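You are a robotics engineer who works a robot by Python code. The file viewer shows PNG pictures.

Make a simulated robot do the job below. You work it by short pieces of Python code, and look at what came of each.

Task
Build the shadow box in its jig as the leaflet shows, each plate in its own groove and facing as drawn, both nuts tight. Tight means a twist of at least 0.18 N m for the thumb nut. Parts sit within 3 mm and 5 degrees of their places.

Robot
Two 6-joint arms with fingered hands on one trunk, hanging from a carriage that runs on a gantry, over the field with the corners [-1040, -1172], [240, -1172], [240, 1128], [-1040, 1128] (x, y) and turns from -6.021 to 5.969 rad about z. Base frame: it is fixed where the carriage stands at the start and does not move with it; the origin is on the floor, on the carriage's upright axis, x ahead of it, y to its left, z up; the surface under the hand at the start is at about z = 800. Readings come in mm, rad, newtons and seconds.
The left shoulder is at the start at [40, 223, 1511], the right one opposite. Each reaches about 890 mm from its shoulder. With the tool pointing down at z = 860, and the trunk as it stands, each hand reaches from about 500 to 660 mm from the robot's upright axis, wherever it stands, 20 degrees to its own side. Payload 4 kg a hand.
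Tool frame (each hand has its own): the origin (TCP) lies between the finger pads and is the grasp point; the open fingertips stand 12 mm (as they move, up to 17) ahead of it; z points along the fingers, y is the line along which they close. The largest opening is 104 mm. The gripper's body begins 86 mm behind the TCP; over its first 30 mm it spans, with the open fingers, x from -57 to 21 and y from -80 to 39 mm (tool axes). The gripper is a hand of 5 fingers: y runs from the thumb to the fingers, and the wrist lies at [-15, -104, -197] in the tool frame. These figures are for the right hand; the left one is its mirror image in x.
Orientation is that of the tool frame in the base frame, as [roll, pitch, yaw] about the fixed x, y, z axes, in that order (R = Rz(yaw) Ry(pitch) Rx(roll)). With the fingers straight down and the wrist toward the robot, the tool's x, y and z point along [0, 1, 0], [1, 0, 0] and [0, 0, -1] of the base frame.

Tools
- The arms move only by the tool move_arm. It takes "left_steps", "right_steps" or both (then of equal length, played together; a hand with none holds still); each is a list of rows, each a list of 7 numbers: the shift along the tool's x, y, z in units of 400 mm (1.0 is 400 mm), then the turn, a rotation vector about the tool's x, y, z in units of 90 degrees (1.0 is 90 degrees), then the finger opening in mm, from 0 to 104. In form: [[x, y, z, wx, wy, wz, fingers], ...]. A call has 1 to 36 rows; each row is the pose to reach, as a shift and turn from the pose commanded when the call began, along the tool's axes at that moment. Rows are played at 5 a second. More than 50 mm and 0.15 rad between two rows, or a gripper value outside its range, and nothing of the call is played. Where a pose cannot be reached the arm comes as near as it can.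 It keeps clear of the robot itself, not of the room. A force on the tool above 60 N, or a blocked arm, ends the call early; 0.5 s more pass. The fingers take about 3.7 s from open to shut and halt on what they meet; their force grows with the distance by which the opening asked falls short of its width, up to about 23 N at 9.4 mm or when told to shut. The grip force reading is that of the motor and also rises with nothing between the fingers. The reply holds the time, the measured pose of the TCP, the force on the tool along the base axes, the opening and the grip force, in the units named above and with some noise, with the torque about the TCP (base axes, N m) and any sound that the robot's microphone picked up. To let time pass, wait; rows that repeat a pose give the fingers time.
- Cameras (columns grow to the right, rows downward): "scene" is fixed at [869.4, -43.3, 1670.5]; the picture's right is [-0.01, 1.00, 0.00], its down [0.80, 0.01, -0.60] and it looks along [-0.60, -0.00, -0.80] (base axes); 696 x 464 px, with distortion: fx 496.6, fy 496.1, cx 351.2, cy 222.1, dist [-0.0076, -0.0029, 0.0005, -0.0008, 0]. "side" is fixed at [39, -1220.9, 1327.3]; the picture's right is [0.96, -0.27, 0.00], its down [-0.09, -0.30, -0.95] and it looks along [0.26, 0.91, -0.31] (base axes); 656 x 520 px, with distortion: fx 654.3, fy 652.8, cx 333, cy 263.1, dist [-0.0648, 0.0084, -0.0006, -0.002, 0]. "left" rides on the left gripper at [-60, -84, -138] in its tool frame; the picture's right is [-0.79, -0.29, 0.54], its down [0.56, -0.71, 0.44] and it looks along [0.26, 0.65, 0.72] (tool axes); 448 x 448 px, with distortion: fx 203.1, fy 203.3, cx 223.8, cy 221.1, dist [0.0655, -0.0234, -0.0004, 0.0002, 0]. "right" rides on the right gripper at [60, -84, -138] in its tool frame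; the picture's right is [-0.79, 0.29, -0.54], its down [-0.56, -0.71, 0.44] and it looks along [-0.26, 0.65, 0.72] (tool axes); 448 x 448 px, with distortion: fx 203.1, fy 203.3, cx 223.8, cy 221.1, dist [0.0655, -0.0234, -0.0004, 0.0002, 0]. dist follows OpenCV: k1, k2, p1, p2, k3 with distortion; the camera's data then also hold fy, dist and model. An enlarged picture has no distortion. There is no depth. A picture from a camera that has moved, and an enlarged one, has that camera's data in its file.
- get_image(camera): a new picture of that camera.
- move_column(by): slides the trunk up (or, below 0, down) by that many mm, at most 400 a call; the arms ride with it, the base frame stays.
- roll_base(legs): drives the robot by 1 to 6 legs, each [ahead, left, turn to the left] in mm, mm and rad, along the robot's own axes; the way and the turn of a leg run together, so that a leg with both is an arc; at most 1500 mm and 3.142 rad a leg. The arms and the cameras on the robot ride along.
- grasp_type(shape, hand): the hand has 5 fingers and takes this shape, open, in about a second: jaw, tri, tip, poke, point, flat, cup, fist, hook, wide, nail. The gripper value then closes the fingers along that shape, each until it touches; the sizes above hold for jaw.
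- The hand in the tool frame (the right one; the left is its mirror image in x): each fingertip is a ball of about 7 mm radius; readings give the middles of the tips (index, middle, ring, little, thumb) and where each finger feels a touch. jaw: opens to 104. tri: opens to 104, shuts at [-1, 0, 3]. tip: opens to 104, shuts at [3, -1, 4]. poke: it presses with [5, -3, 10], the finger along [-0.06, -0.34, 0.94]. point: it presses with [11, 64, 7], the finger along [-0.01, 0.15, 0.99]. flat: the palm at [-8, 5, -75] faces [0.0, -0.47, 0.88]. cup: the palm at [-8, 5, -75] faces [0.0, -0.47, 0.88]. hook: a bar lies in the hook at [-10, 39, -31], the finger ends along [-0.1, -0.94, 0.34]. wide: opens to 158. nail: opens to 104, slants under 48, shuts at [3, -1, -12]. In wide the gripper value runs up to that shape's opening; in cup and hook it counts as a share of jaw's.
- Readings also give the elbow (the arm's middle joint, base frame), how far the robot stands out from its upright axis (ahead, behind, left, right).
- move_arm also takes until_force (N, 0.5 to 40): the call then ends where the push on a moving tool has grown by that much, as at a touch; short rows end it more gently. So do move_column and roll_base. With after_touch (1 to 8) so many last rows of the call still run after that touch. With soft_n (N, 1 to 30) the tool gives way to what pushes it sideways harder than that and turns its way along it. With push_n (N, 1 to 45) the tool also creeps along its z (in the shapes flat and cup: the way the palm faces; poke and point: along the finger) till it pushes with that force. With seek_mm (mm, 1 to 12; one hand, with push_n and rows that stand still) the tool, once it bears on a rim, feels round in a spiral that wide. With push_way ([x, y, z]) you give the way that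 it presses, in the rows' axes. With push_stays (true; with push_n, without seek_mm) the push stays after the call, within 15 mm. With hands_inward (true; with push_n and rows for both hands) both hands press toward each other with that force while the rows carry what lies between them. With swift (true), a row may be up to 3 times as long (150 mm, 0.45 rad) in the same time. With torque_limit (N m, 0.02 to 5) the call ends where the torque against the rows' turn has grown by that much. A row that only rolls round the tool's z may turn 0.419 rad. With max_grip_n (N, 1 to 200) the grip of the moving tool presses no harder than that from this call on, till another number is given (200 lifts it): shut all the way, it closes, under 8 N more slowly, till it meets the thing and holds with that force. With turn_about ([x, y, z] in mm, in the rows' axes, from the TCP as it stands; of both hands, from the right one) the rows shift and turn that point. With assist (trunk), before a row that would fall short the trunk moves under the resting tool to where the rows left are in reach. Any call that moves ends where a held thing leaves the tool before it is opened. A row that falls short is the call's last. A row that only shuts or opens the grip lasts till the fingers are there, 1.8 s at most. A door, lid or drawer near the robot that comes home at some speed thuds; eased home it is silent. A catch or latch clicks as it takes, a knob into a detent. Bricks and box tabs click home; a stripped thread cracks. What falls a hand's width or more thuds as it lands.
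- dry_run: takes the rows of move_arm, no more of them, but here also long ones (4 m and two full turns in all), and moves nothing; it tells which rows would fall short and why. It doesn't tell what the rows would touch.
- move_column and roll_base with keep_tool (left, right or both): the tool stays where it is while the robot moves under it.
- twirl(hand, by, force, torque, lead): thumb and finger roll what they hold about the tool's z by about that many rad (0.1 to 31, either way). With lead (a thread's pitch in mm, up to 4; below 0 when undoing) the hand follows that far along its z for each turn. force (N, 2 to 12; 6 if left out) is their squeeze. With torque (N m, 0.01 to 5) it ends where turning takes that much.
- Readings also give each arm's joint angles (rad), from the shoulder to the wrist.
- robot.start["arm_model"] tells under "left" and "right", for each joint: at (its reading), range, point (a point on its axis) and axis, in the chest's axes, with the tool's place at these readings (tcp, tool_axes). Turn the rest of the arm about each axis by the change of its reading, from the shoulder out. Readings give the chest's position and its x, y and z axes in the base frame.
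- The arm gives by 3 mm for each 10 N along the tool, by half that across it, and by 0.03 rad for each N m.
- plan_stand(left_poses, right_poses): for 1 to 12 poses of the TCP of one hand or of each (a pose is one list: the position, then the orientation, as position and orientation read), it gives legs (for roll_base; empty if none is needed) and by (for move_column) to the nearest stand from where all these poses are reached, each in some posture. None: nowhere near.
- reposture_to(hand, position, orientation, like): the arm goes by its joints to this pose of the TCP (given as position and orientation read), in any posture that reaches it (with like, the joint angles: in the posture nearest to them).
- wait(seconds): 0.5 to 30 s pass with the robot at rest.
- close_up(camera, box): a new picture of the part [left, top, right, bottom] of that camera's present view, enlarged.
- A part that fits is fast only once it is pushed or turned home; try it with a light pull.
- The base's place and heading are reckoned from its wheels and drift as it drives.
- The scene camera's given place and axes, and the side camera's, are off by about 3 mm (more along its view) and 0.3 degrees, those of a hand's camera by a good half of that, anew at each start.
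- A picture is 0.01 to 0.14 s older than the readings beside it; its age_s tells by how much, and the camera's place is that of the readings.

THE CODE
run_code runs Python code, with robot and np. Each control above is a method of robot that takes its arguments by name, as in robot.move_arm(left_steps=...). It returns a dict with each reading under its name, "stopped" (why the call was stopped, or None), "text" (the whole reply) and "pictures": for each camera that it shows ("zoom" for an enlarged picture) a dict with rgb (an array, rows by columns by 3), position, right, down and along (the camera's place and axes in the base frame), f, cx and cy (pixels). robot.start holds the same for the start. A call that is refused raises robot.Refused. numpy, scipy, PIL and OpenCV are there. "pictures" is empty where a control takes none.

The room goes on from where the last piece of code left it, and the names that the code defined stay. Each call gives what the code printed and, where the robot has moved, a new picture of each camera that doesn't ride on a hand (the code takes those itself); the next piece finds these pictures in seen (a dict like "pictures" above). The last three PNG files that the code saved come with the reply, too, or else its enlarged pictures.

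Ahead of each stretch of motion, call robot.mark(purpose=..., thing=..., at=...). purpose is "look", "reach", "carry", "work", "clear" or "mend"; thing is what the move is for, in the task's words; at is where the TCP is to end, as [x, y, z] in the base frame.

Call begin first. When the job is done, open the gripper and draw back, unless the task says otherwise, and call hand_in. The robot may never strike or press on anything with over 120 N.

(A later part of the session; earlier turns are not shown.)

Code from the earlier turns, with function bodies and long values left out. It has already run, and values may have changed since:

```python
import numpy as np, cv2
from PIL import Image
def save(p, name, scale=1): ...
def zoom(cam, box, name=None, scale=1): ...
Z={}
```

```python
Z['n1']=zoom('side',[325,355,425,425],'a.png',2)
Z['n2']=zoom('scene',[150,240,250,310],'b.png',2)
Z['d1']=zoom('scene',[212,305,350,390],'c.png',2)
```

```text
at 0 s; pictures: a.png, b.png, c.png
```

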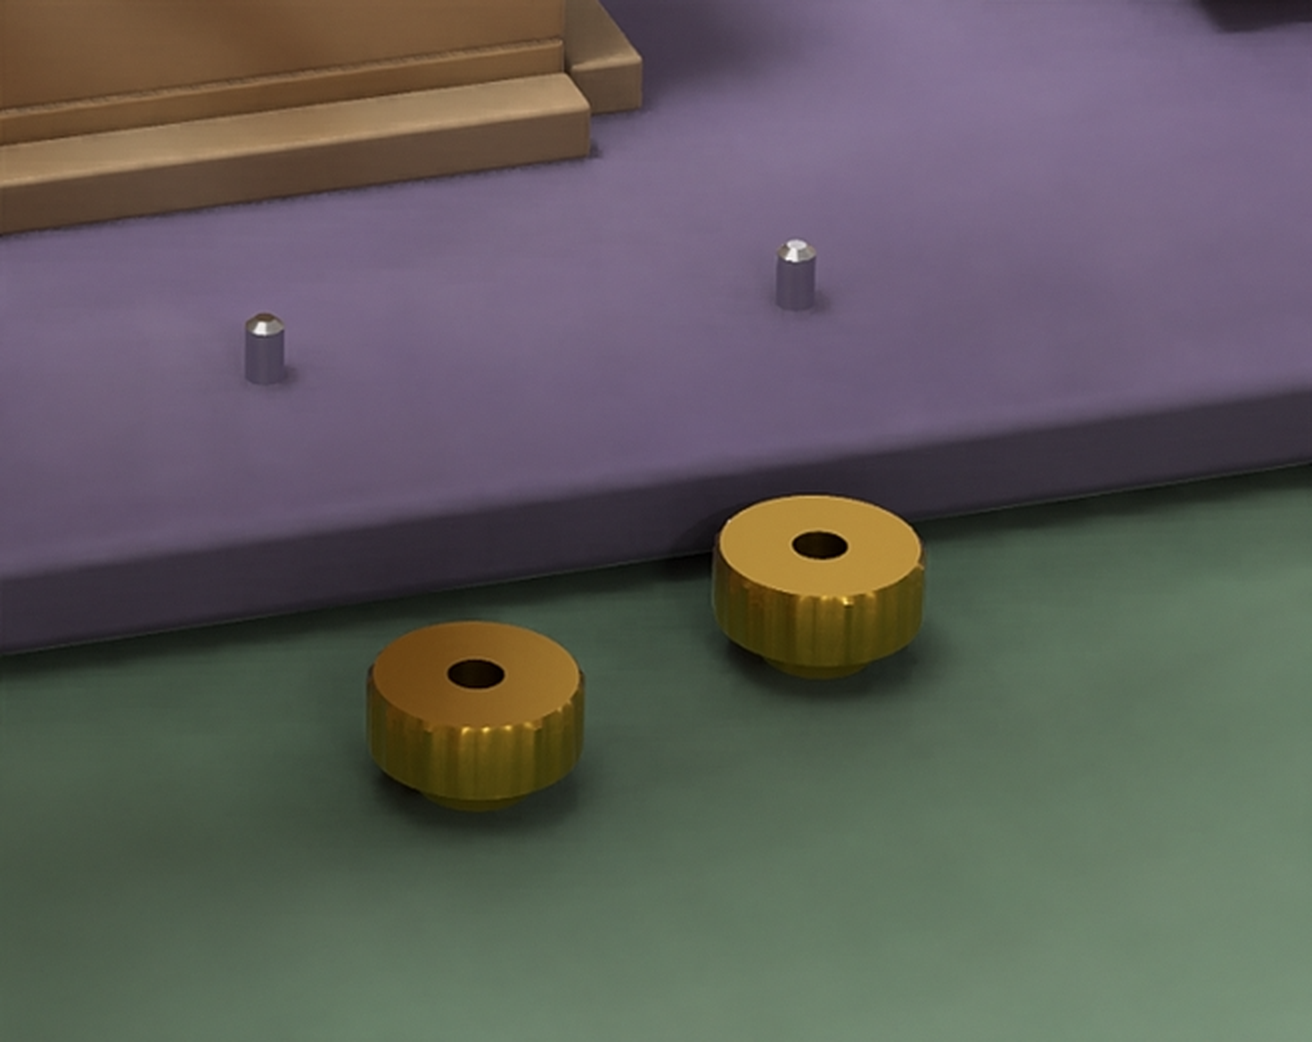

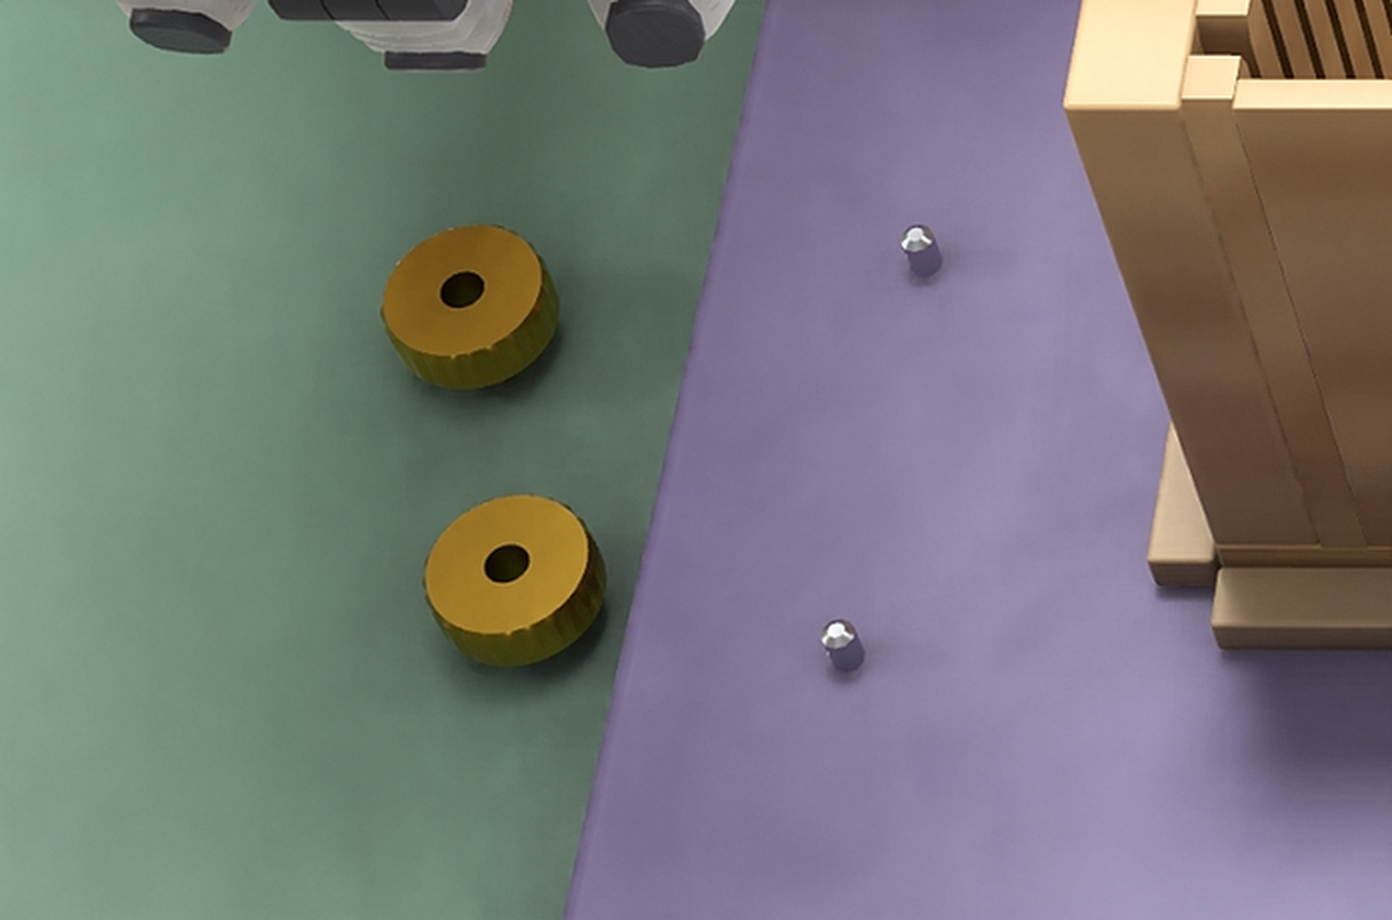

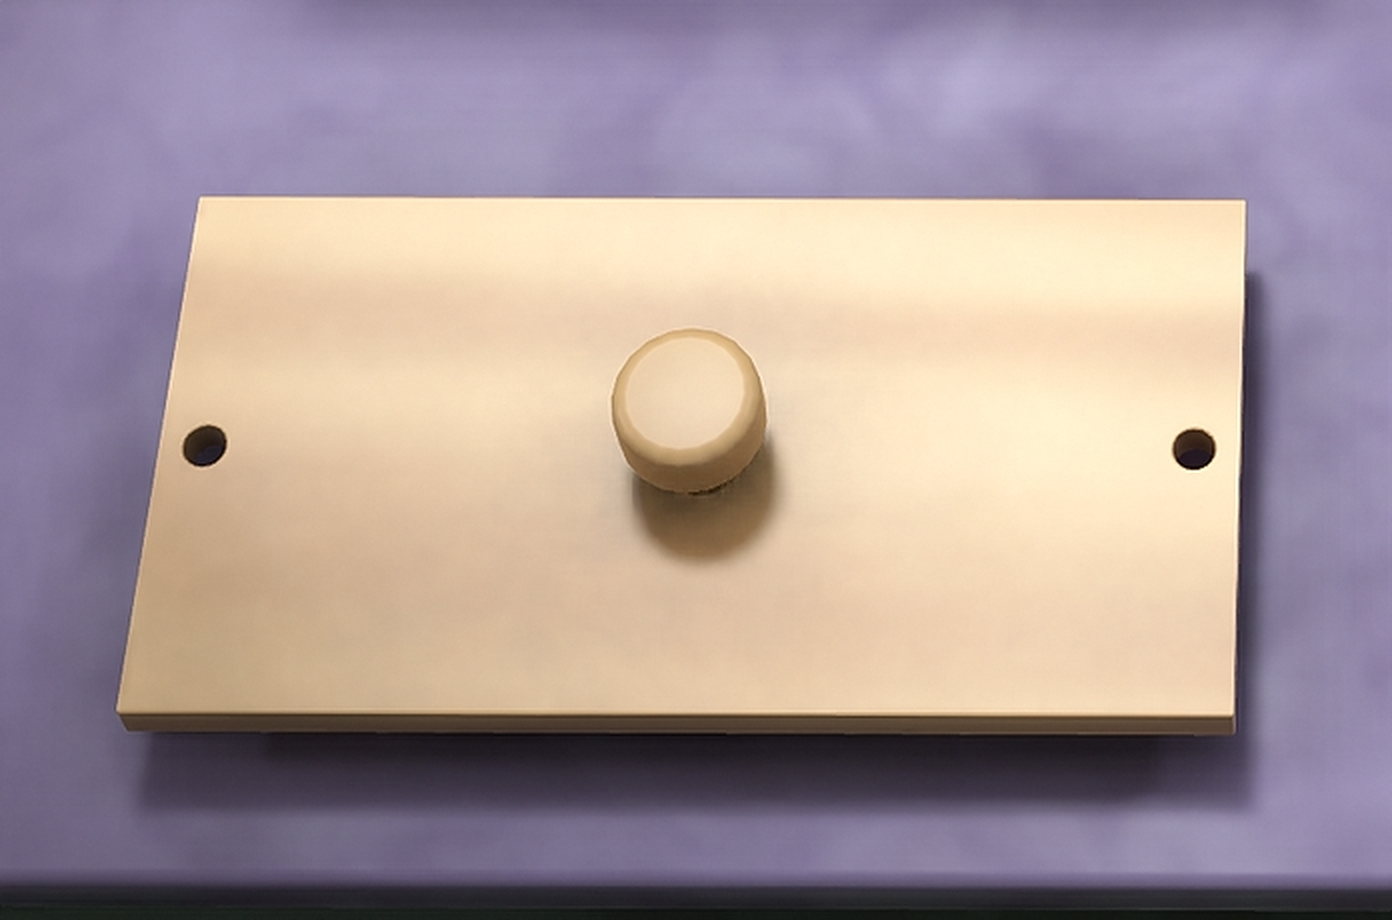

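```python
def ray(z,u,v,s=2):
    u=(u+0.5)/s-0.5; v=(v+0.5)/s-0.5
    x=(u-z['cx'])/z['f']; y=(v-z['cy'])/z.get('fy',z['f'])
    if 'dist' in z and z['dist'] is not None:
        K=np.array([[z['f'],0,z['cx']],[0,z['fy'],z['cy']],[0,0,1]])
        x,y=cv2.undistortPoints(np.array([[[u,v]]],float),K,np.array(z['dist']))[0,0]
    d=x*np.array(z['right'])+y*np.array(z['down'])+np.array(z['along'])
    return np.array(z['position'],float), d/np.linalg.norm(d)
def tri(*rays):
    A=np.zeros((3,3));b=np.zeros(3)
    for o,d in rays:
        M=np.eye(3)-np.outer(d,d);A+=M;b+=M@o
    p=np.linalg.solve(A,b)
    return p,[np.linalg.norm(np.cross(p-o,d)) for o,d in rays]
def onz(r,zz):
    o,d=r; return o+d*(zz-o[2])/d[2]
def proj(z,P,s=2):
    q=np.array(P,float)-np.array(z['position'])
    x=q@np.array(z['right'])/(q@np.array(z['along'])); y=q@np.array(z['down'])/(q@np.array(z['along']))
    if 'dist' in z and z['dist'] is not None:
        k1,k2,p1,p2,k3=z['dist']; r2=x*x+y*y; f=1+k1*r2+k2*r2*r2
        x,y=x*f+2*p1*x*y+p2*(r2+2*x*x), y*f+p1*(r2+2*y*y)+2*p2*x*y
    return np.array([(x*z['f']+z['cx']+.5)*s-.5,(y*z.get('fy',z['f'])+z['cy']+.5)*s-.5]).T
np.set_printoptions(precision=2,suppress=True,linewidth=150)
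obs={
'teal+':[('r1',85.5,210),('r2',983,114)],'teal-':[('r1',199,378),('r2',231,111)],
'yel+':[('r1',247,197),('r2',1011,289)],'yel-':[('r1',377,363),('r2',235,287)],
'pink+':[('r1',405,185),('r2',1041,475)],'pink-':[('r1',551,348),('r2',242,472)],
'pane+':[('r1',561,173),('r2',1073,672)],'pane-':[('r1',723,333),('r2',248,670)],
'green+':[('r1',716,161),('r3',1067,93)],'green-':[('r1',891,319),('r3',296,90)],
'purp+':[('r1',867,150),('r3',1100,297)],'purp-':[('r1',1057,304),('r3',301,294)],
'sky+':[('r1',1017,138),('r3',1135,515)],'sky-':[('r1',1219,290),('r3',308,512)],
'skyb-':[('r1',1212,696),('r3',285,739)],
'stud+':[('r1',456,322),('j1',1107,205)],'stud-':[('r1',667,566),('j1',190,203)],
'box_f-':[('j2',473,388),('j1',206,80)],'box_b-':[('j2',939,337),('j1',133,476)],
'box_f+':[('j2',273,94),('j1',1158,83)],'box_b+':[('j2',677,59),('j1',1147,479)],
'nut1':[('n1',476,674),('n2',462,289)],'nut2':[('n1',820,545),('n2',507,563)],
'pin1':[('n1',265,317),('n2',916,235)],'pin2':[('n1',797,243),('n2',838,630)],
'hole+':[('j2',1226,438),('d1',1194,449)],'lid_f+':[('j2',1030,448),('d1',1246,200)],
}
for k,o in obs.items():
    p,e=tri(*[ray(Z[a],u,v) for a,u,v in o]); print(k,p,np.array(e))
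```

```text
teal+ [279.9  154.72 928.25] [3.72 3.72]
teal- [279.96  -1.43 928.24] [3.86 3.86]
yel+ [325.03 154.91 928.5 ] [3.74 3.74]
yel- [325.11  -1.49 928.29] [4. 4.]
pink+ [369.96 155.24 928.48] [3.82 3.82]
pink- [370.03  -1.06 928.38] [3.98 3.98]
pane+ [414.95 155.53 928.6 ] [3.79 3.79]
pane- [415.24  -0.88 928.56] [4.04 4.04]
green+ [460.28 155.47 928.83] [3.79 3.79]
green- [460.22  -0.4  928.53] [4.02 4.02]
purp+ [505.27 155.8  928.75] [3.79 3.79]
purp- [505.38  -0.45 928.91] [4.15 4.15]
sky+ [550.51 155.91 929.11] [3.7 3.7]
sky- [550.36  -0.16 929.02] [4.27 4.27]
skyb- [552.88  -0.04 816.04] [4.26 4.26]
stud+ [325.23 -81.82 962.98] [3.72 3.72]
stud- [ 325.82 -255.74  963.08] [3.9 3.9]
box_f- [ 277.62 -263.84  940.93] [4.2 4.2]
box_b- [ 373.81 -263.01  941.78] [4.15 4.15]
box_f+ [277.74 -73.85 941.17] [3.8 3.8]
box_b+ [373.36 -73.43 941.38] [3.71 3.71]
nut1 [ 321.06 -390.56  812.1 ] [4.32 4.32]
nut2 [ 370.09 -373.21  812.21] [4.33 4.33]
pin1 [ 316.9  -318.42  821.96] [4.31 4.31]
pin2 [ 387.02 -317.89  822.26] [4.25 4.25]
hole+ [511.25 -80.54 835.2 ] [4.28 4.28]
lid_f+ [463.34 -72.78 834.67] [4.12 4.12]
at 0 s; pictures: none, as the robot has not moved
```

```python
Z['R1']=zoom('right',[60,330,178,448],'a.png',2)
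Z['R2']=zoom('right',[30,210,170,350],'b.png',2)
Z['L1']=zoom('left',[318,225,448,355],'c.png',2)
for k in ['R1','R2','L1']: print({a:(v if a!='rgb' else v.shape) for a,v in Z[k].items()})
```

```text
{'position': array([ 379.8, -181.2, 1326.1]), 'right': array([ 0.29, -0.79,  0.54]), 'down': array([-0.7 , -0.56, -0.44]), 'along': array([ 0.65, -0.26, -0.72]), 'f': 799.2, 'cx': 620.7, 'cy': -410.6, 'age_s': 0.036, 'rgb': (448, 448, 3)}
{'position': array([ 379.8, -181.2, 1326.1]), 'right': array([ 0.29, -0.79,  0.54]), 'down': array([-0.7 , -0.56, -0.44]), 'along': array([ 0.65, -0.26, -0.72]), 'f': 664.9, 'cx': 615.5, 'cy': 36.1, 'age_s': 0.036, 'rgb': (448, 448, 3)}
{'position': array([ 502.4,  156.5, 1119. ]), 'right': array([-0.29, -0.79, -0.54]), 'down': array([-0.71,  0.56, -0.44]), 'along': array([ 0.65,  0.26, -0.72]), 'f': 722.4, 'cx': -320.3, 'cy': -13.8, 'age_s': 0.026, 'rgb': (448, 448, 3)}
at 0 s; pictures: a.png, b.png, c.png
```

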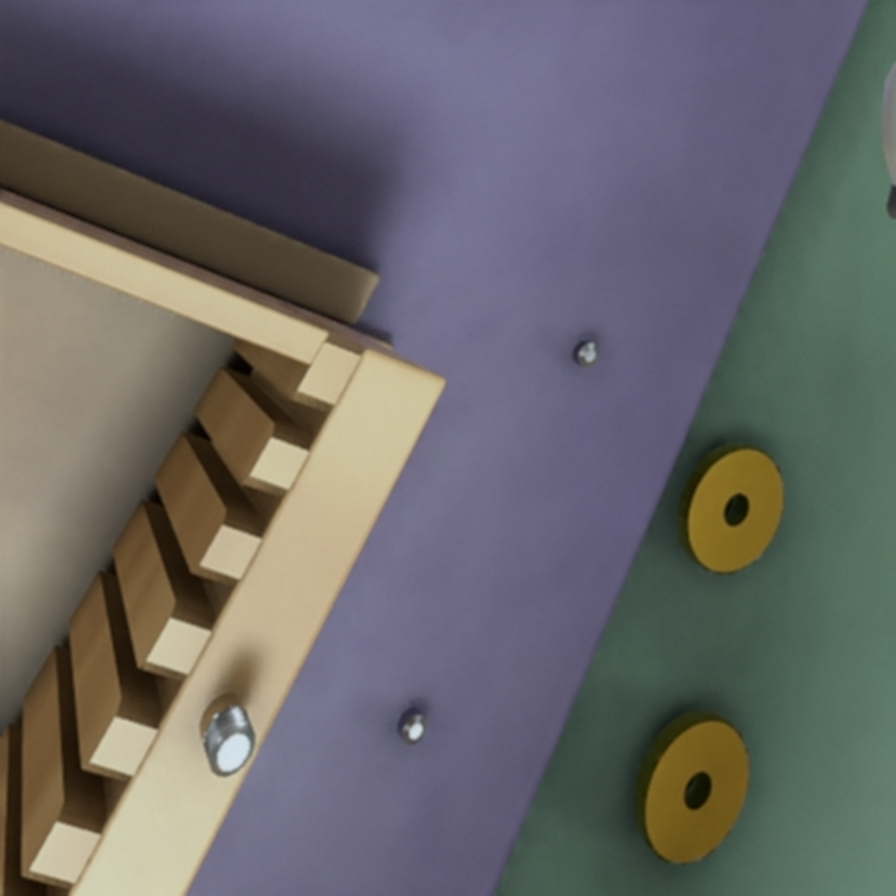

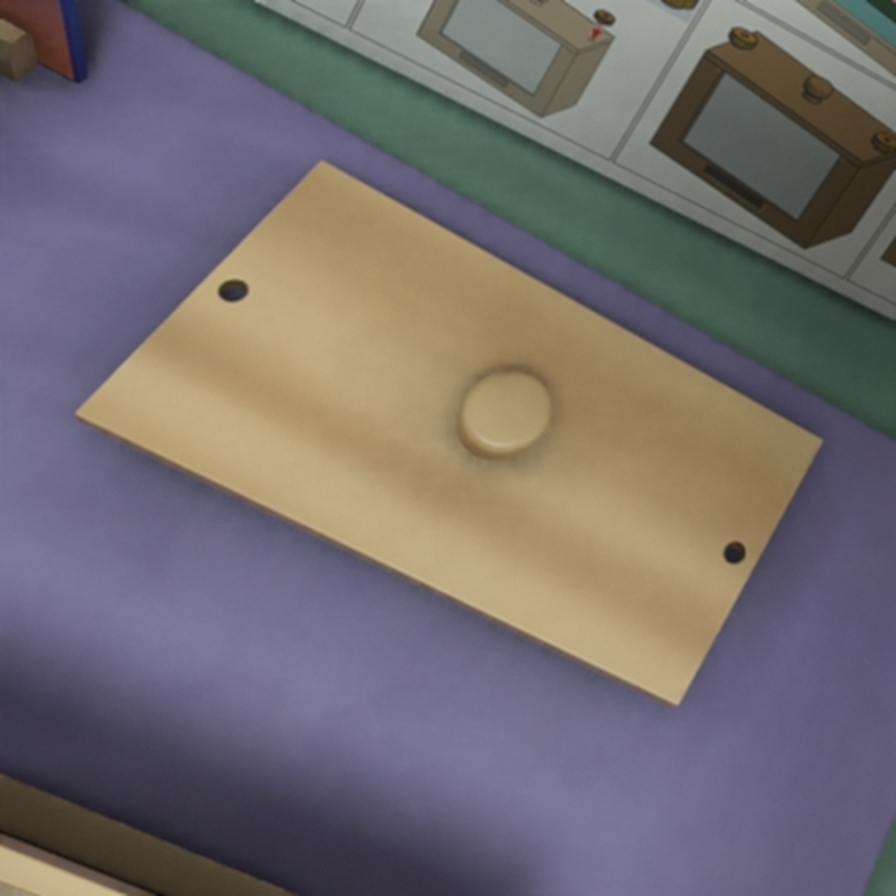

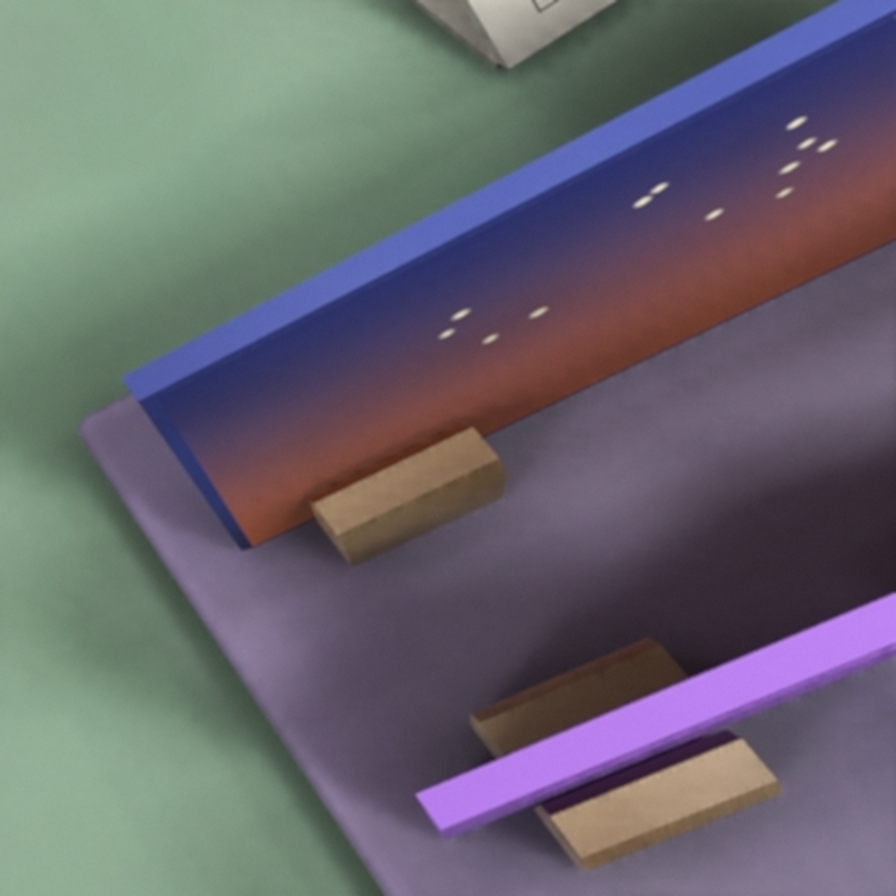

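```python
Z['hL_scene']=zoom('scene',[490,295,620,410],'a.png',2)
Z['h_side']=zoom('side',[345,105,480,215],'b.png',2)
Z['hR_scene']=zoom('scene',[110,150,230,255],'c.png',2)
```

```text
at 0 s; pictures: a.png, b.png, c.png
```

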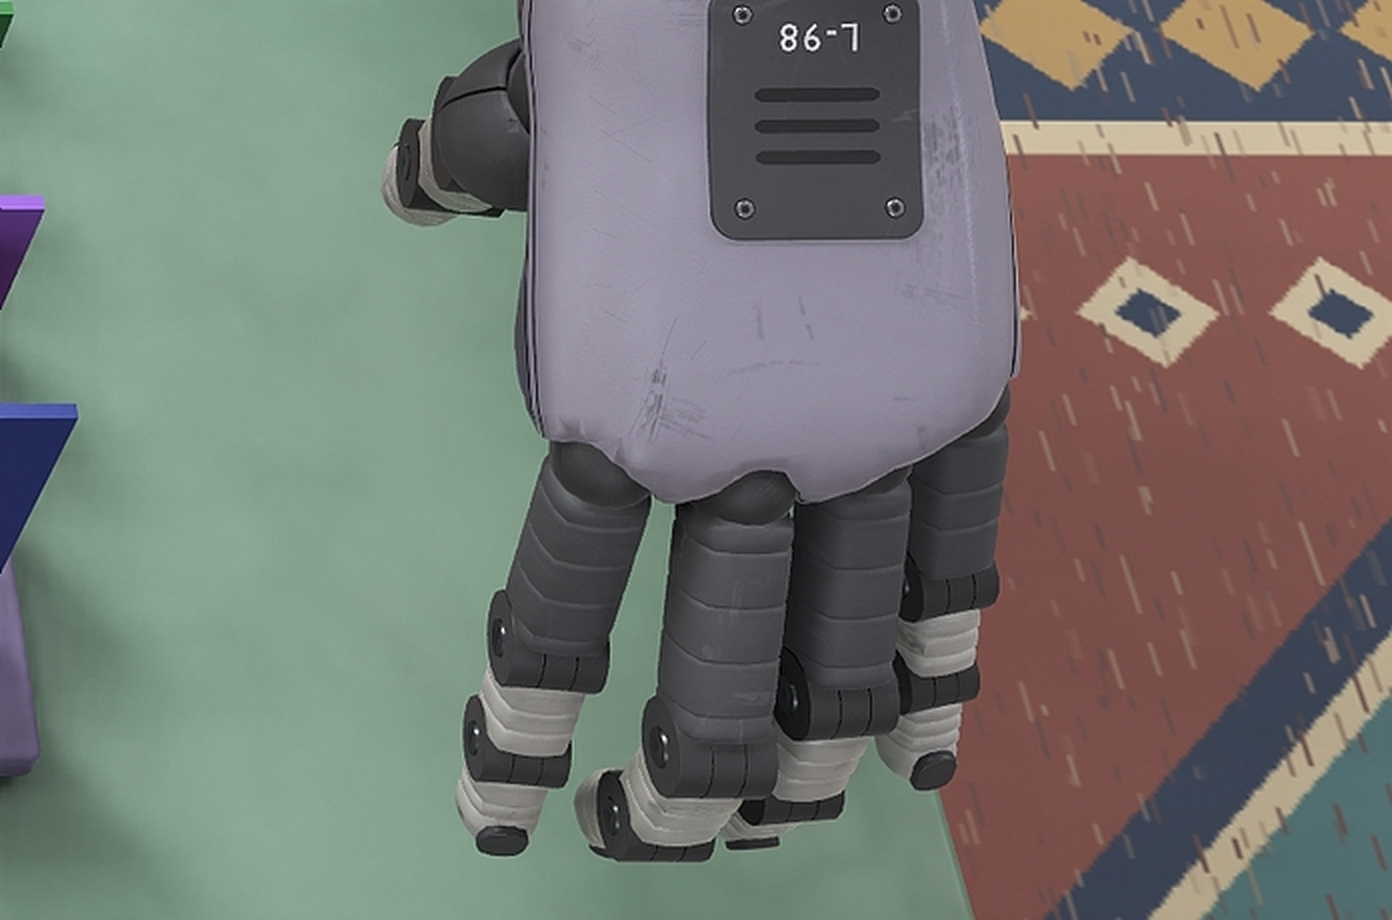

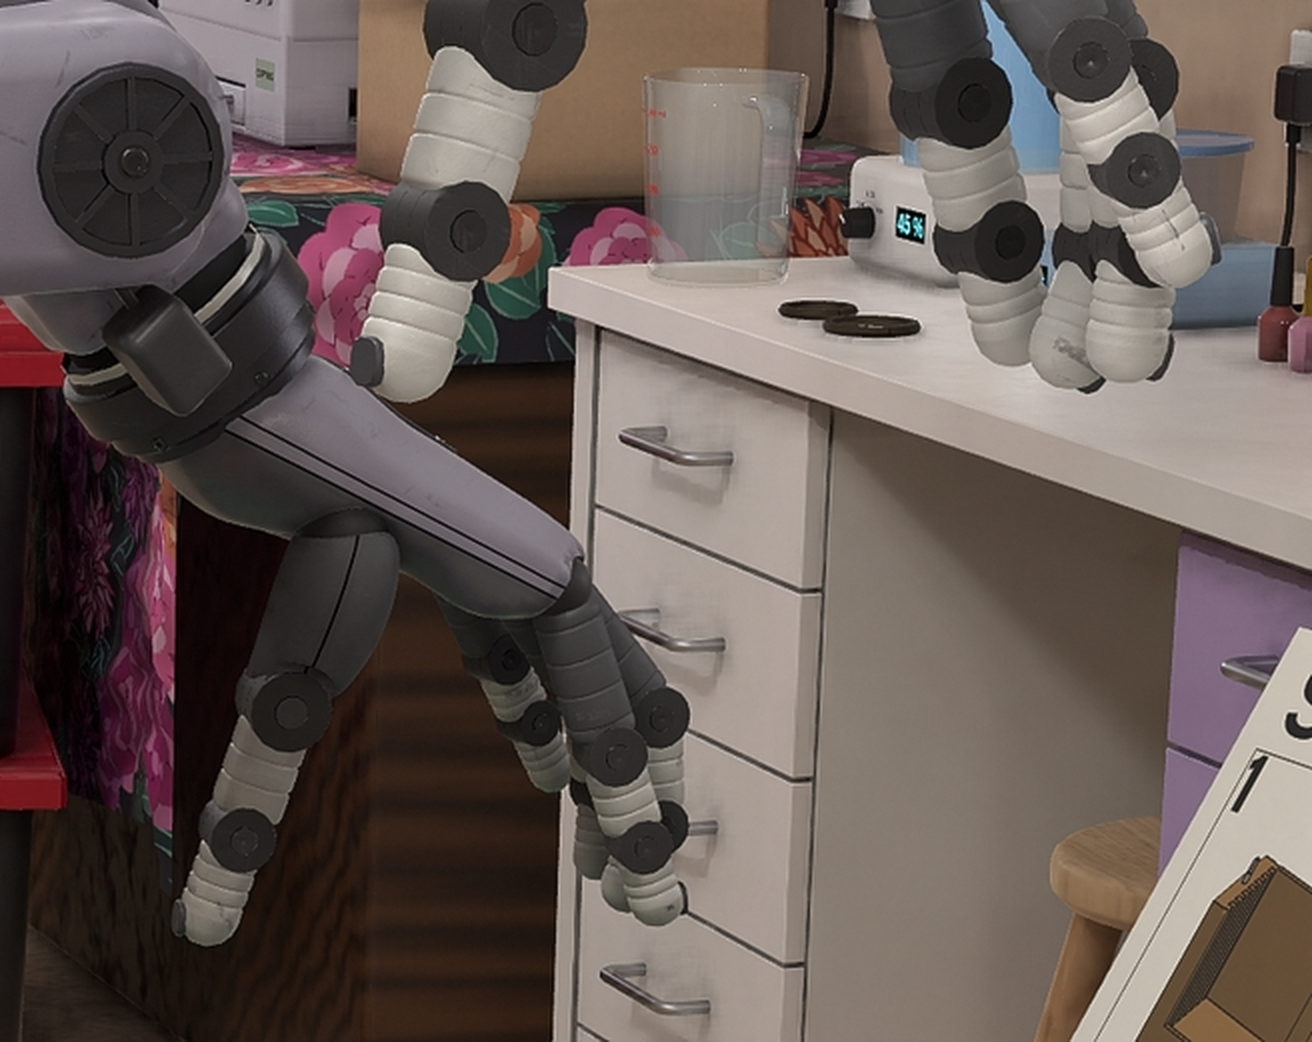

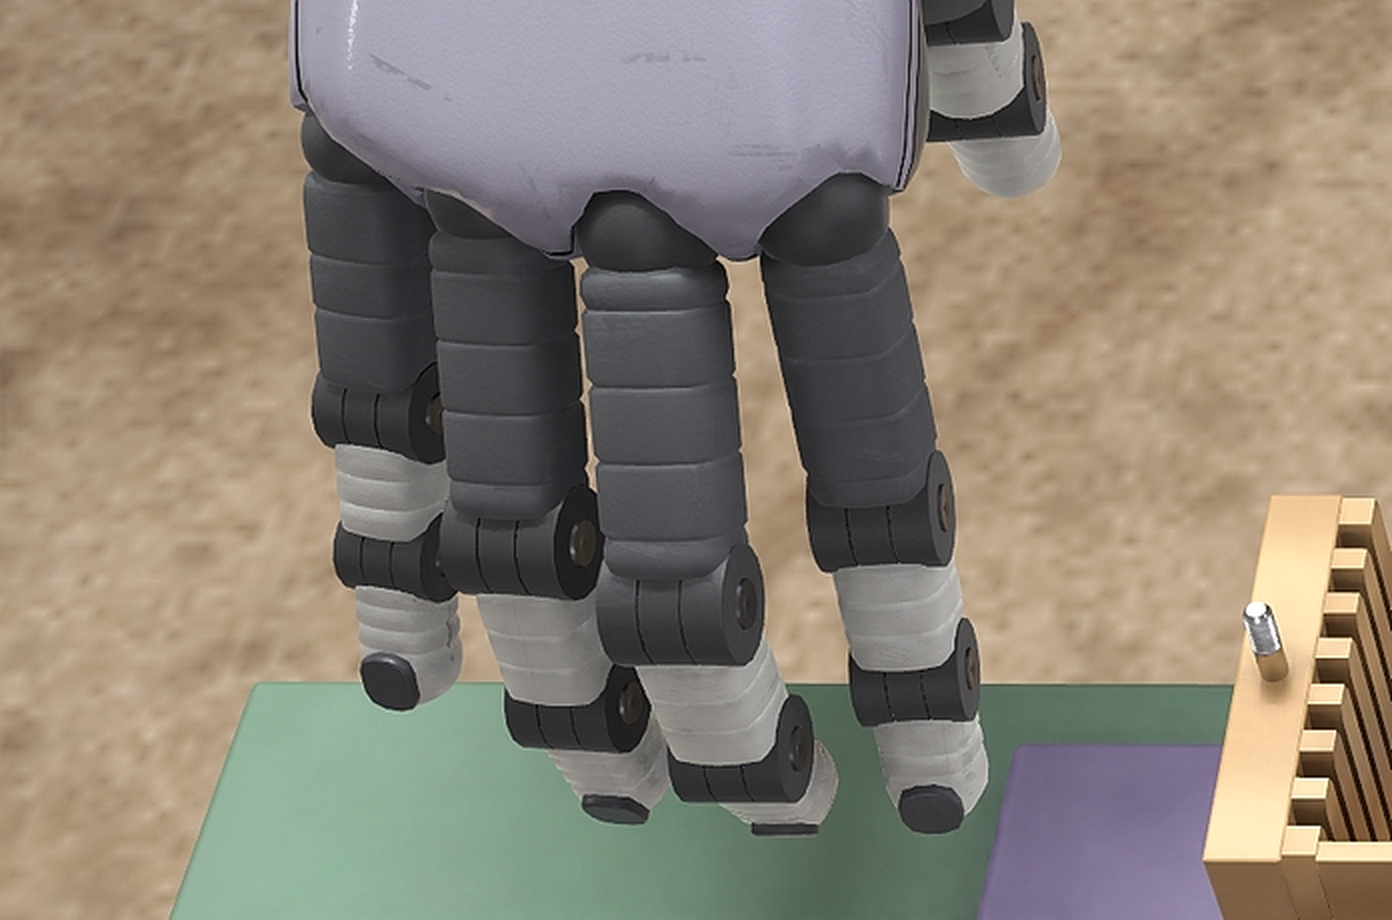

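```python
from scipy.spatial.transform import Rotation as Rot
from scipy.optimize import least_squares
S=robot.start
def Rof(o): return Rot.from_euler('xyz',o).as_matrix()
def tips(r,h): return np.array(r[h+'_position'])+np.array(r[h+'_fingertips'])@Rof(r[h+'_orientation']).T
TL,TR=tips(S,'left'),tips(S,'right')
for k,T in [('hL_scene',TL),('h_side',TL),('h_side',TR),('hR_scene',TR)]:
    print(k,[tuple(proj(Z[k],t).round()) for t in T])
camof={k:('scene' if abs(z['position'][0]-869.4)<1 else 'side' if abs(z['position'][1]+1220.9)<1 else 'right' if k[0]=='R' else 'left') for k,z in Z.items()}
obs['nut1'].append(('R1',697,791)); obs['nut2'].append(('R1',736,510))
obs['pin1'].append(('R1',415,731)); obs['pin2'].append(('R1',589,353))
obs['stud-'].append(('R1',234,751)); obs['box_b-'].append(('R1',446,379))
obs['hole+'].append(('R2',233,291)); obs['lid_f+'].append(('R2',76,413))
obs['hole-']=[('d1',205,445),('R2',734,552)]
obs['lid_f-']=[('d1',199,197),('R2',679,704)]
obs['lid_b-']=[('d1',117,712),('R2',823,440)]
obs['lid_b+']=[('d1',1235,716),('R2',322,160)]
obs['sky+'].append(('L1',131,390)); obs['purp+'].append(('L1',429,814))
obs.pop('skyb-',None)
known=[(TL[0],'hL_scene',497,808),(TL[4],'hL_scene',420,188),(TL[3],'hL_scene',915,745),
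(TL[4],'h_side',211,918),(TL[0],'h_side',657,900),(TL[3],'h_side',548,770),(TR[4],'h_side',410,367),(TR[3],'h_side',1180,255),(TR[2],'h_side',1126,348),(TR[1],'h_side',1066,356),(TR[0],'h_side',1003,335),
(TR[4],'hR_scene',1010,148),(TR[0],'hR_scene',937,778),(TR[3],'hR_scene',412,660)]
cams=['scene','side','left','right']
def corr(z,c,par):
    # par: shift (camera axes, mm), rotvec (camera axes)
    M=np.array([z['right'],z['down'],z['along']]).T
    M2=M@Rot.from_rotvec(par[3:]).as_matrix()
    z2={k:v for k,v in z.items()}
    z2['position']=np.array(z['position'])+M@par[:3]; z2['right'],z2['down'],z2['along']=M2.T
    return z2
names=list(obs)
P0=np.array([tri(*[ray(Z[a],u,v) for a,u,v in obs[k]])[0] for k in names])
def perr(z,P,u,v):
    d=np.linalg.norm(np.array(P)-z['position'])
    o,r=ray(z,u,v); q=np.array(P)-o
    e=q-(q@r)*r
    return e
def res(x):
    cp={c:x[6*i:6*i+6] for i,c in enumerate(cams)}; P=dict(zip(names,x[24:].reshape(-1,3)))
    ZC={k:corr(Z[k],camof[k],cp[camof[k]]) for k in camof}
    R=[]
    for c in cams:
        s=1 if c in('scene','side') else .6
        R+=list(cp[c][:3]/(np.array([3,3,5])*s))+list(cp[c][3:]/(np.radians(.3)*s))
    for k in names:
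        for a,u,v in obs[k]: R+=list(perr(ZC[a],P[k],u,v)/.3)
    for T,a,u,v in known: R+=list(perr(ZC[a],T,u,v)/1.0)
    zs=np.array([P[k][2] for k in names[:14]]); R+=list((zs-zs.mean())/.2)
    for g in (['nut1','nut2'],['pin1','pin2'],['stud+','stud-'],['lid_f+','lid_f-','lid_b+','lid_b-','hole+','hole-'],['box_f-','box_b-','box_f+','box_b+']):
        zs=np.array([P[k][2] for k in g]); R+=list((zs-zs.mean())/.2)
    return np.array(R)
sol=least_squares(res,np.r_[np.zeros(24),P0.ravel()],x_scale=np.r_[np.tile([1,1,1,.001,.001,.001],4),np.ones(P0.size)])
CP={c:sol.x[6*i:6*i+6] for i,c in enumerate(cams)}; P=dict(zip(names,sol.x[24:].reshape(-1,3)))
for c in cams: print(c,CP[c][:3],np.degrees(CP[c][3:]))
ZC={k:corr(Z[k],camof[k],CP[camof[k]]) for k in camof}
for k in names: print(k,P[k],[round(np.linalg.norm(perr(ZC[a],P[k],u,v)),2) for a,u,v in obs[k]])
for T,a,u,v in known: print(a,perr(ZC[a],T,u,v))
```

```text
hL_scene [(np.float64(503.0), np.float64(787.0)), (np.float64(630.0), np.float64(794.0)), (np.float64(753.0), np.float64(786.0)), (np.float64(918.0), np.float64(725.0)), (np.float64(432.0), np.float64(175.0))]
h_side [(np.float64(674.0), np.float64(904.0)), (np.float64(645.0), np.float64(887.0)), (np.float64(614.0), np.float64(858.0)), (np.float64(568.0), np.float64(773.0)), (np.float64(228.0), np.float64(920.0))]
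h_side [(np.float64(1030.0), np.float64(320.0)), (np.float64(1086.0), np.float64(344.0)), (np.float64(1148.0), np.float64(334.0)), (np.float64(1195.0), np.float64(242.0)), (np.float64(425.0), np.float64(349.0))]
hR_scene [(np.float64(954.0), np.float64(743.0)), (np.float64(805.0), np.float64(753.0)), (np.float64(639.0), np.float64(738.0)), (np.float64(425.0), np.float64(628.0)), (np.float64(1026.0), np.float64(122.0))]
scene [ 1.31 -0.73 -0.4 ] [0.28 0.07 0.19]
side [-0.23 -4.19 -3.37] [-0.15  0.15  0.12]
left [ 0.26 -1.02 -0.54] [ 0.02  0.01 -0.02]
right [-0.87 -0.39 -0.92] [0.   0.12 0.07]
teal+ [280.68 155.62 931.2 ] [np.float64(0.01), np.float64(0.01)]
teal- [280.18  -0.25 931.22] [np.float64(0.08), np.float64(0.04)]
yel+ [325.77 155.61 931.24] [np.float64(0.09), np.float64(0.05)]
yel- [325.33  -0.56 931.2 ] [np.float64(0.15), np.float64(0.15)]
pink+ [370.7  155.66 931.2 ] [np.float64(0.03), np.float64(0.03)]
pink- [370.24  -0.38 931.18] [np.float64(0.1), np.float64(0.11)]
pane+ [415.65 155.71 931.2 ] [np.float64(0.03), np.float64(0.03)]
pane- [415.4   -0.45 931.2 ] [np.float64(0.12), np.float64(0.12)]
green+ [460.93 155.44 931.22] [np.float64(0.08), np.float64(0.09)]
green- [460.35  -0.24 931.14] [np.float64(0.12), np.float64(0.1)]
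purp+ [505.91 155.51 931.15] [np.float64(0.15), np.float64(0.09), np.float64(0.05)]
purp- [505.43  -0.49 931.21] [np.float64(0.16), np.float64(0.14)]
sky+ [551.01 155.41 931.21] [np.float64(0.24), np.float64(0.22), np.float64(0.05)]
sky- [550.34  -0.46 931.19] [np.float64(0.24), np.float64(0.24)]
stud+ [325.38 -80.69 966.04] [np.float64(0.11), np.float64(0.07)]
stud- [ 325.28 -254.63  966.09] [np.float64(0.04), np.float64(0.1), np.float64(0.1)]
box_f- [ 276.97 -262.47  944.21] [np.float64(0.25), np.float64(0.31)]
box_b- [ 373.03 -262.33  944.41] [np.float64(0.29), np.float64(0.01), np.float64(0.14)]
box_f+ [277.8  -72.54 944.28] [np.float64(0.03), np.float64(0.01)]
box_b+ [373.38 -72.66 944.26] [np.float64(0.21), np.float64(0.17)]
nut1 [ 319.08 -390.13  814.83] [np.float64(0.11), np.float64(0.07), np.float64(0.12)]
nut2 [ 368.16 -373.1   814.83] [np.float64(0.1), np.float64(0.03), np.float64(0.07)]
pin1 [ 315.23 -317.92  824.78] [np.float64(0.07), np.float64(0.11), np.float64(0.15)]
pin2 [ 385.45 -317.66  824.8 ] [np.float64(0.09), np.float64(0.16), np.float64(0.11)]
hole+ [510.43 -80.84 837.26] [np.float64(0.12), np.float64(0.1), np.float64(0.19)]
lid_f+ [462.73 -72.9  837.18] [np.float64(0.22), np.float64(0.12), np.float64(0.03)]
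hole- [ 510.42 -254.77  837.32] [np.float64(0.24), np.float64(0.22)]
lid_f- [ 462.81 -263.1   837.31] [np.float64(0.16), np.float64(0.15)]
lid_b- [ 558.33 -262.88  837.29] [np.float64(0.09), np.float64(0.09)]
lid_b+ [558.42 -72.67 837.24] [np.float64(0.13), np.float64(0.13)]
hL_scene [-0.19 -0.14  0.01]
hL_scene [ 0.91  0.42 -0.3 ]
hL_scene [-0.35 -0.63 -0.18]
h_side [-0.12 -0.11 -0.64]
h_side [-0.29 -0.12 -0.97]
h_side [ 0.5  -0.33 -0.6 ]
h_side [-0.51  0.36  1.16]
h_side [-0.91  0.51  0.3 ]
h_side [0.09 0.05 0.67]
h_side [-0.12  0.12  0.4 ]
h_side [ 1.02 -0.34  1.05]
hR_scene [ 0.41  0.24 -0.49]
hR_scene [-0.48  0.35  0.21]
hR_scene [ 0.07 -0.17  0.04]
at 0 s; pictures: none, as the robot has not moved
```

```python
def zc(cam,box,name=None,scale=2):
    z=zoom(cam,box,name,scale); return corr(z,cam,CP[cam])
def rect(z,O,U,V,ur,vr,ppm=8,grid=10,name=None,lines=True):
    us=np.arange(0,abs(ur[1]-ur[0])*ppm)/ppm*np.sign(ur[1]-ur[0])+ur[0]
    vs=np.arange(0,abs(vr[1]-vr[0])*ppm)/ppm*np.sign(vr[1]-vr[0])+vr[0]
    uu,vv=np.meshgrid(us,vs)
    Pw=np.array(O,float)+uu.reshape(-1,1)*np.array(U)+vv.reshape(-1,1)*np.array(V)
    px=proj(z,Pw,1).reshape(len(vs),len(us),2).astype(np.float32)
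    im=cv2.remap(np.asarray(z['rgb']).astype(np.uint8),px[...,0],px[...,1],cv2.INTER_CUBIC)
    raw=im.copy()
    if grid:
        for g in np.arange(np.ceil(min(ur)/grid)*grid,max(ur),grid):
            i=int(round(abs(g-ur[0])*ppm)); cv2.line(im,(i,0),(i,im.shape[0] if lines else 12),(255,0,0),1); cv2.putText(im,'%d'%g,(i+2,22),0,.4,(255,255,255),1)
        for g in np.arange(np.ceil(min(vr)/grid)*grid,max(vr),grid):
            i=int(round(abs(g-vr[0])*ppm)); cv2.line(im,(0,i),(im.shape[1] if lines else 12,i),(255,0,0),1); cv2.putText(im,'%d'%g,(2,i-2),0,.4,(255,255,255),1)
        im=cv2.addWeighted(im,.55,raw,.45,0)
    if name: Image.fromarray(im).save(name)
    return im
X,Y,Zv=np.eye(3)
a=rect(ZC['j1'],[0,0,944.3],X,Y,(270,380),(-68,-100),10)
b=rect(ZC['j1'],[0,0,944.3],X,Y,(270,380),(-234,-266),10)
c=rect(ZC['R1'],[0,0,944.3],X,Y,(270,380),(-234,-266),10)
Image.fromarray(np.vstack([a,b,c])).save('a.png')
rect(ZC['r1'],[0,-95.5,0],X,Zv,(270,380),(955,815),8,name='b.png')
ims=[rect(ZC['r2'],[282.4,0,0],Y,Zv,(160,-5),(936,810),4,grid=20,lines=False),rect(ZC['r2'],[372.5,0,0],Y,Zv,(160,-5),(936,810),4,grid=20,lines=False),
rect(ZC['r1'],[278.4,0,0],Y,Zv,(160,-5),(936,810),4,grid=20,lines=False),rect(ZC['r3'],[552.6,0,0],Y,Zv,(160,-5),(936,810),4,grid=20,lines=False)]
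Image.fromarray(np.vstack([np.hstack(ims[:2]),np.hstack(ims[2:])])).save('c.png')
```

```text
at 0 s; pictures: a.png, b.png, c.png
```

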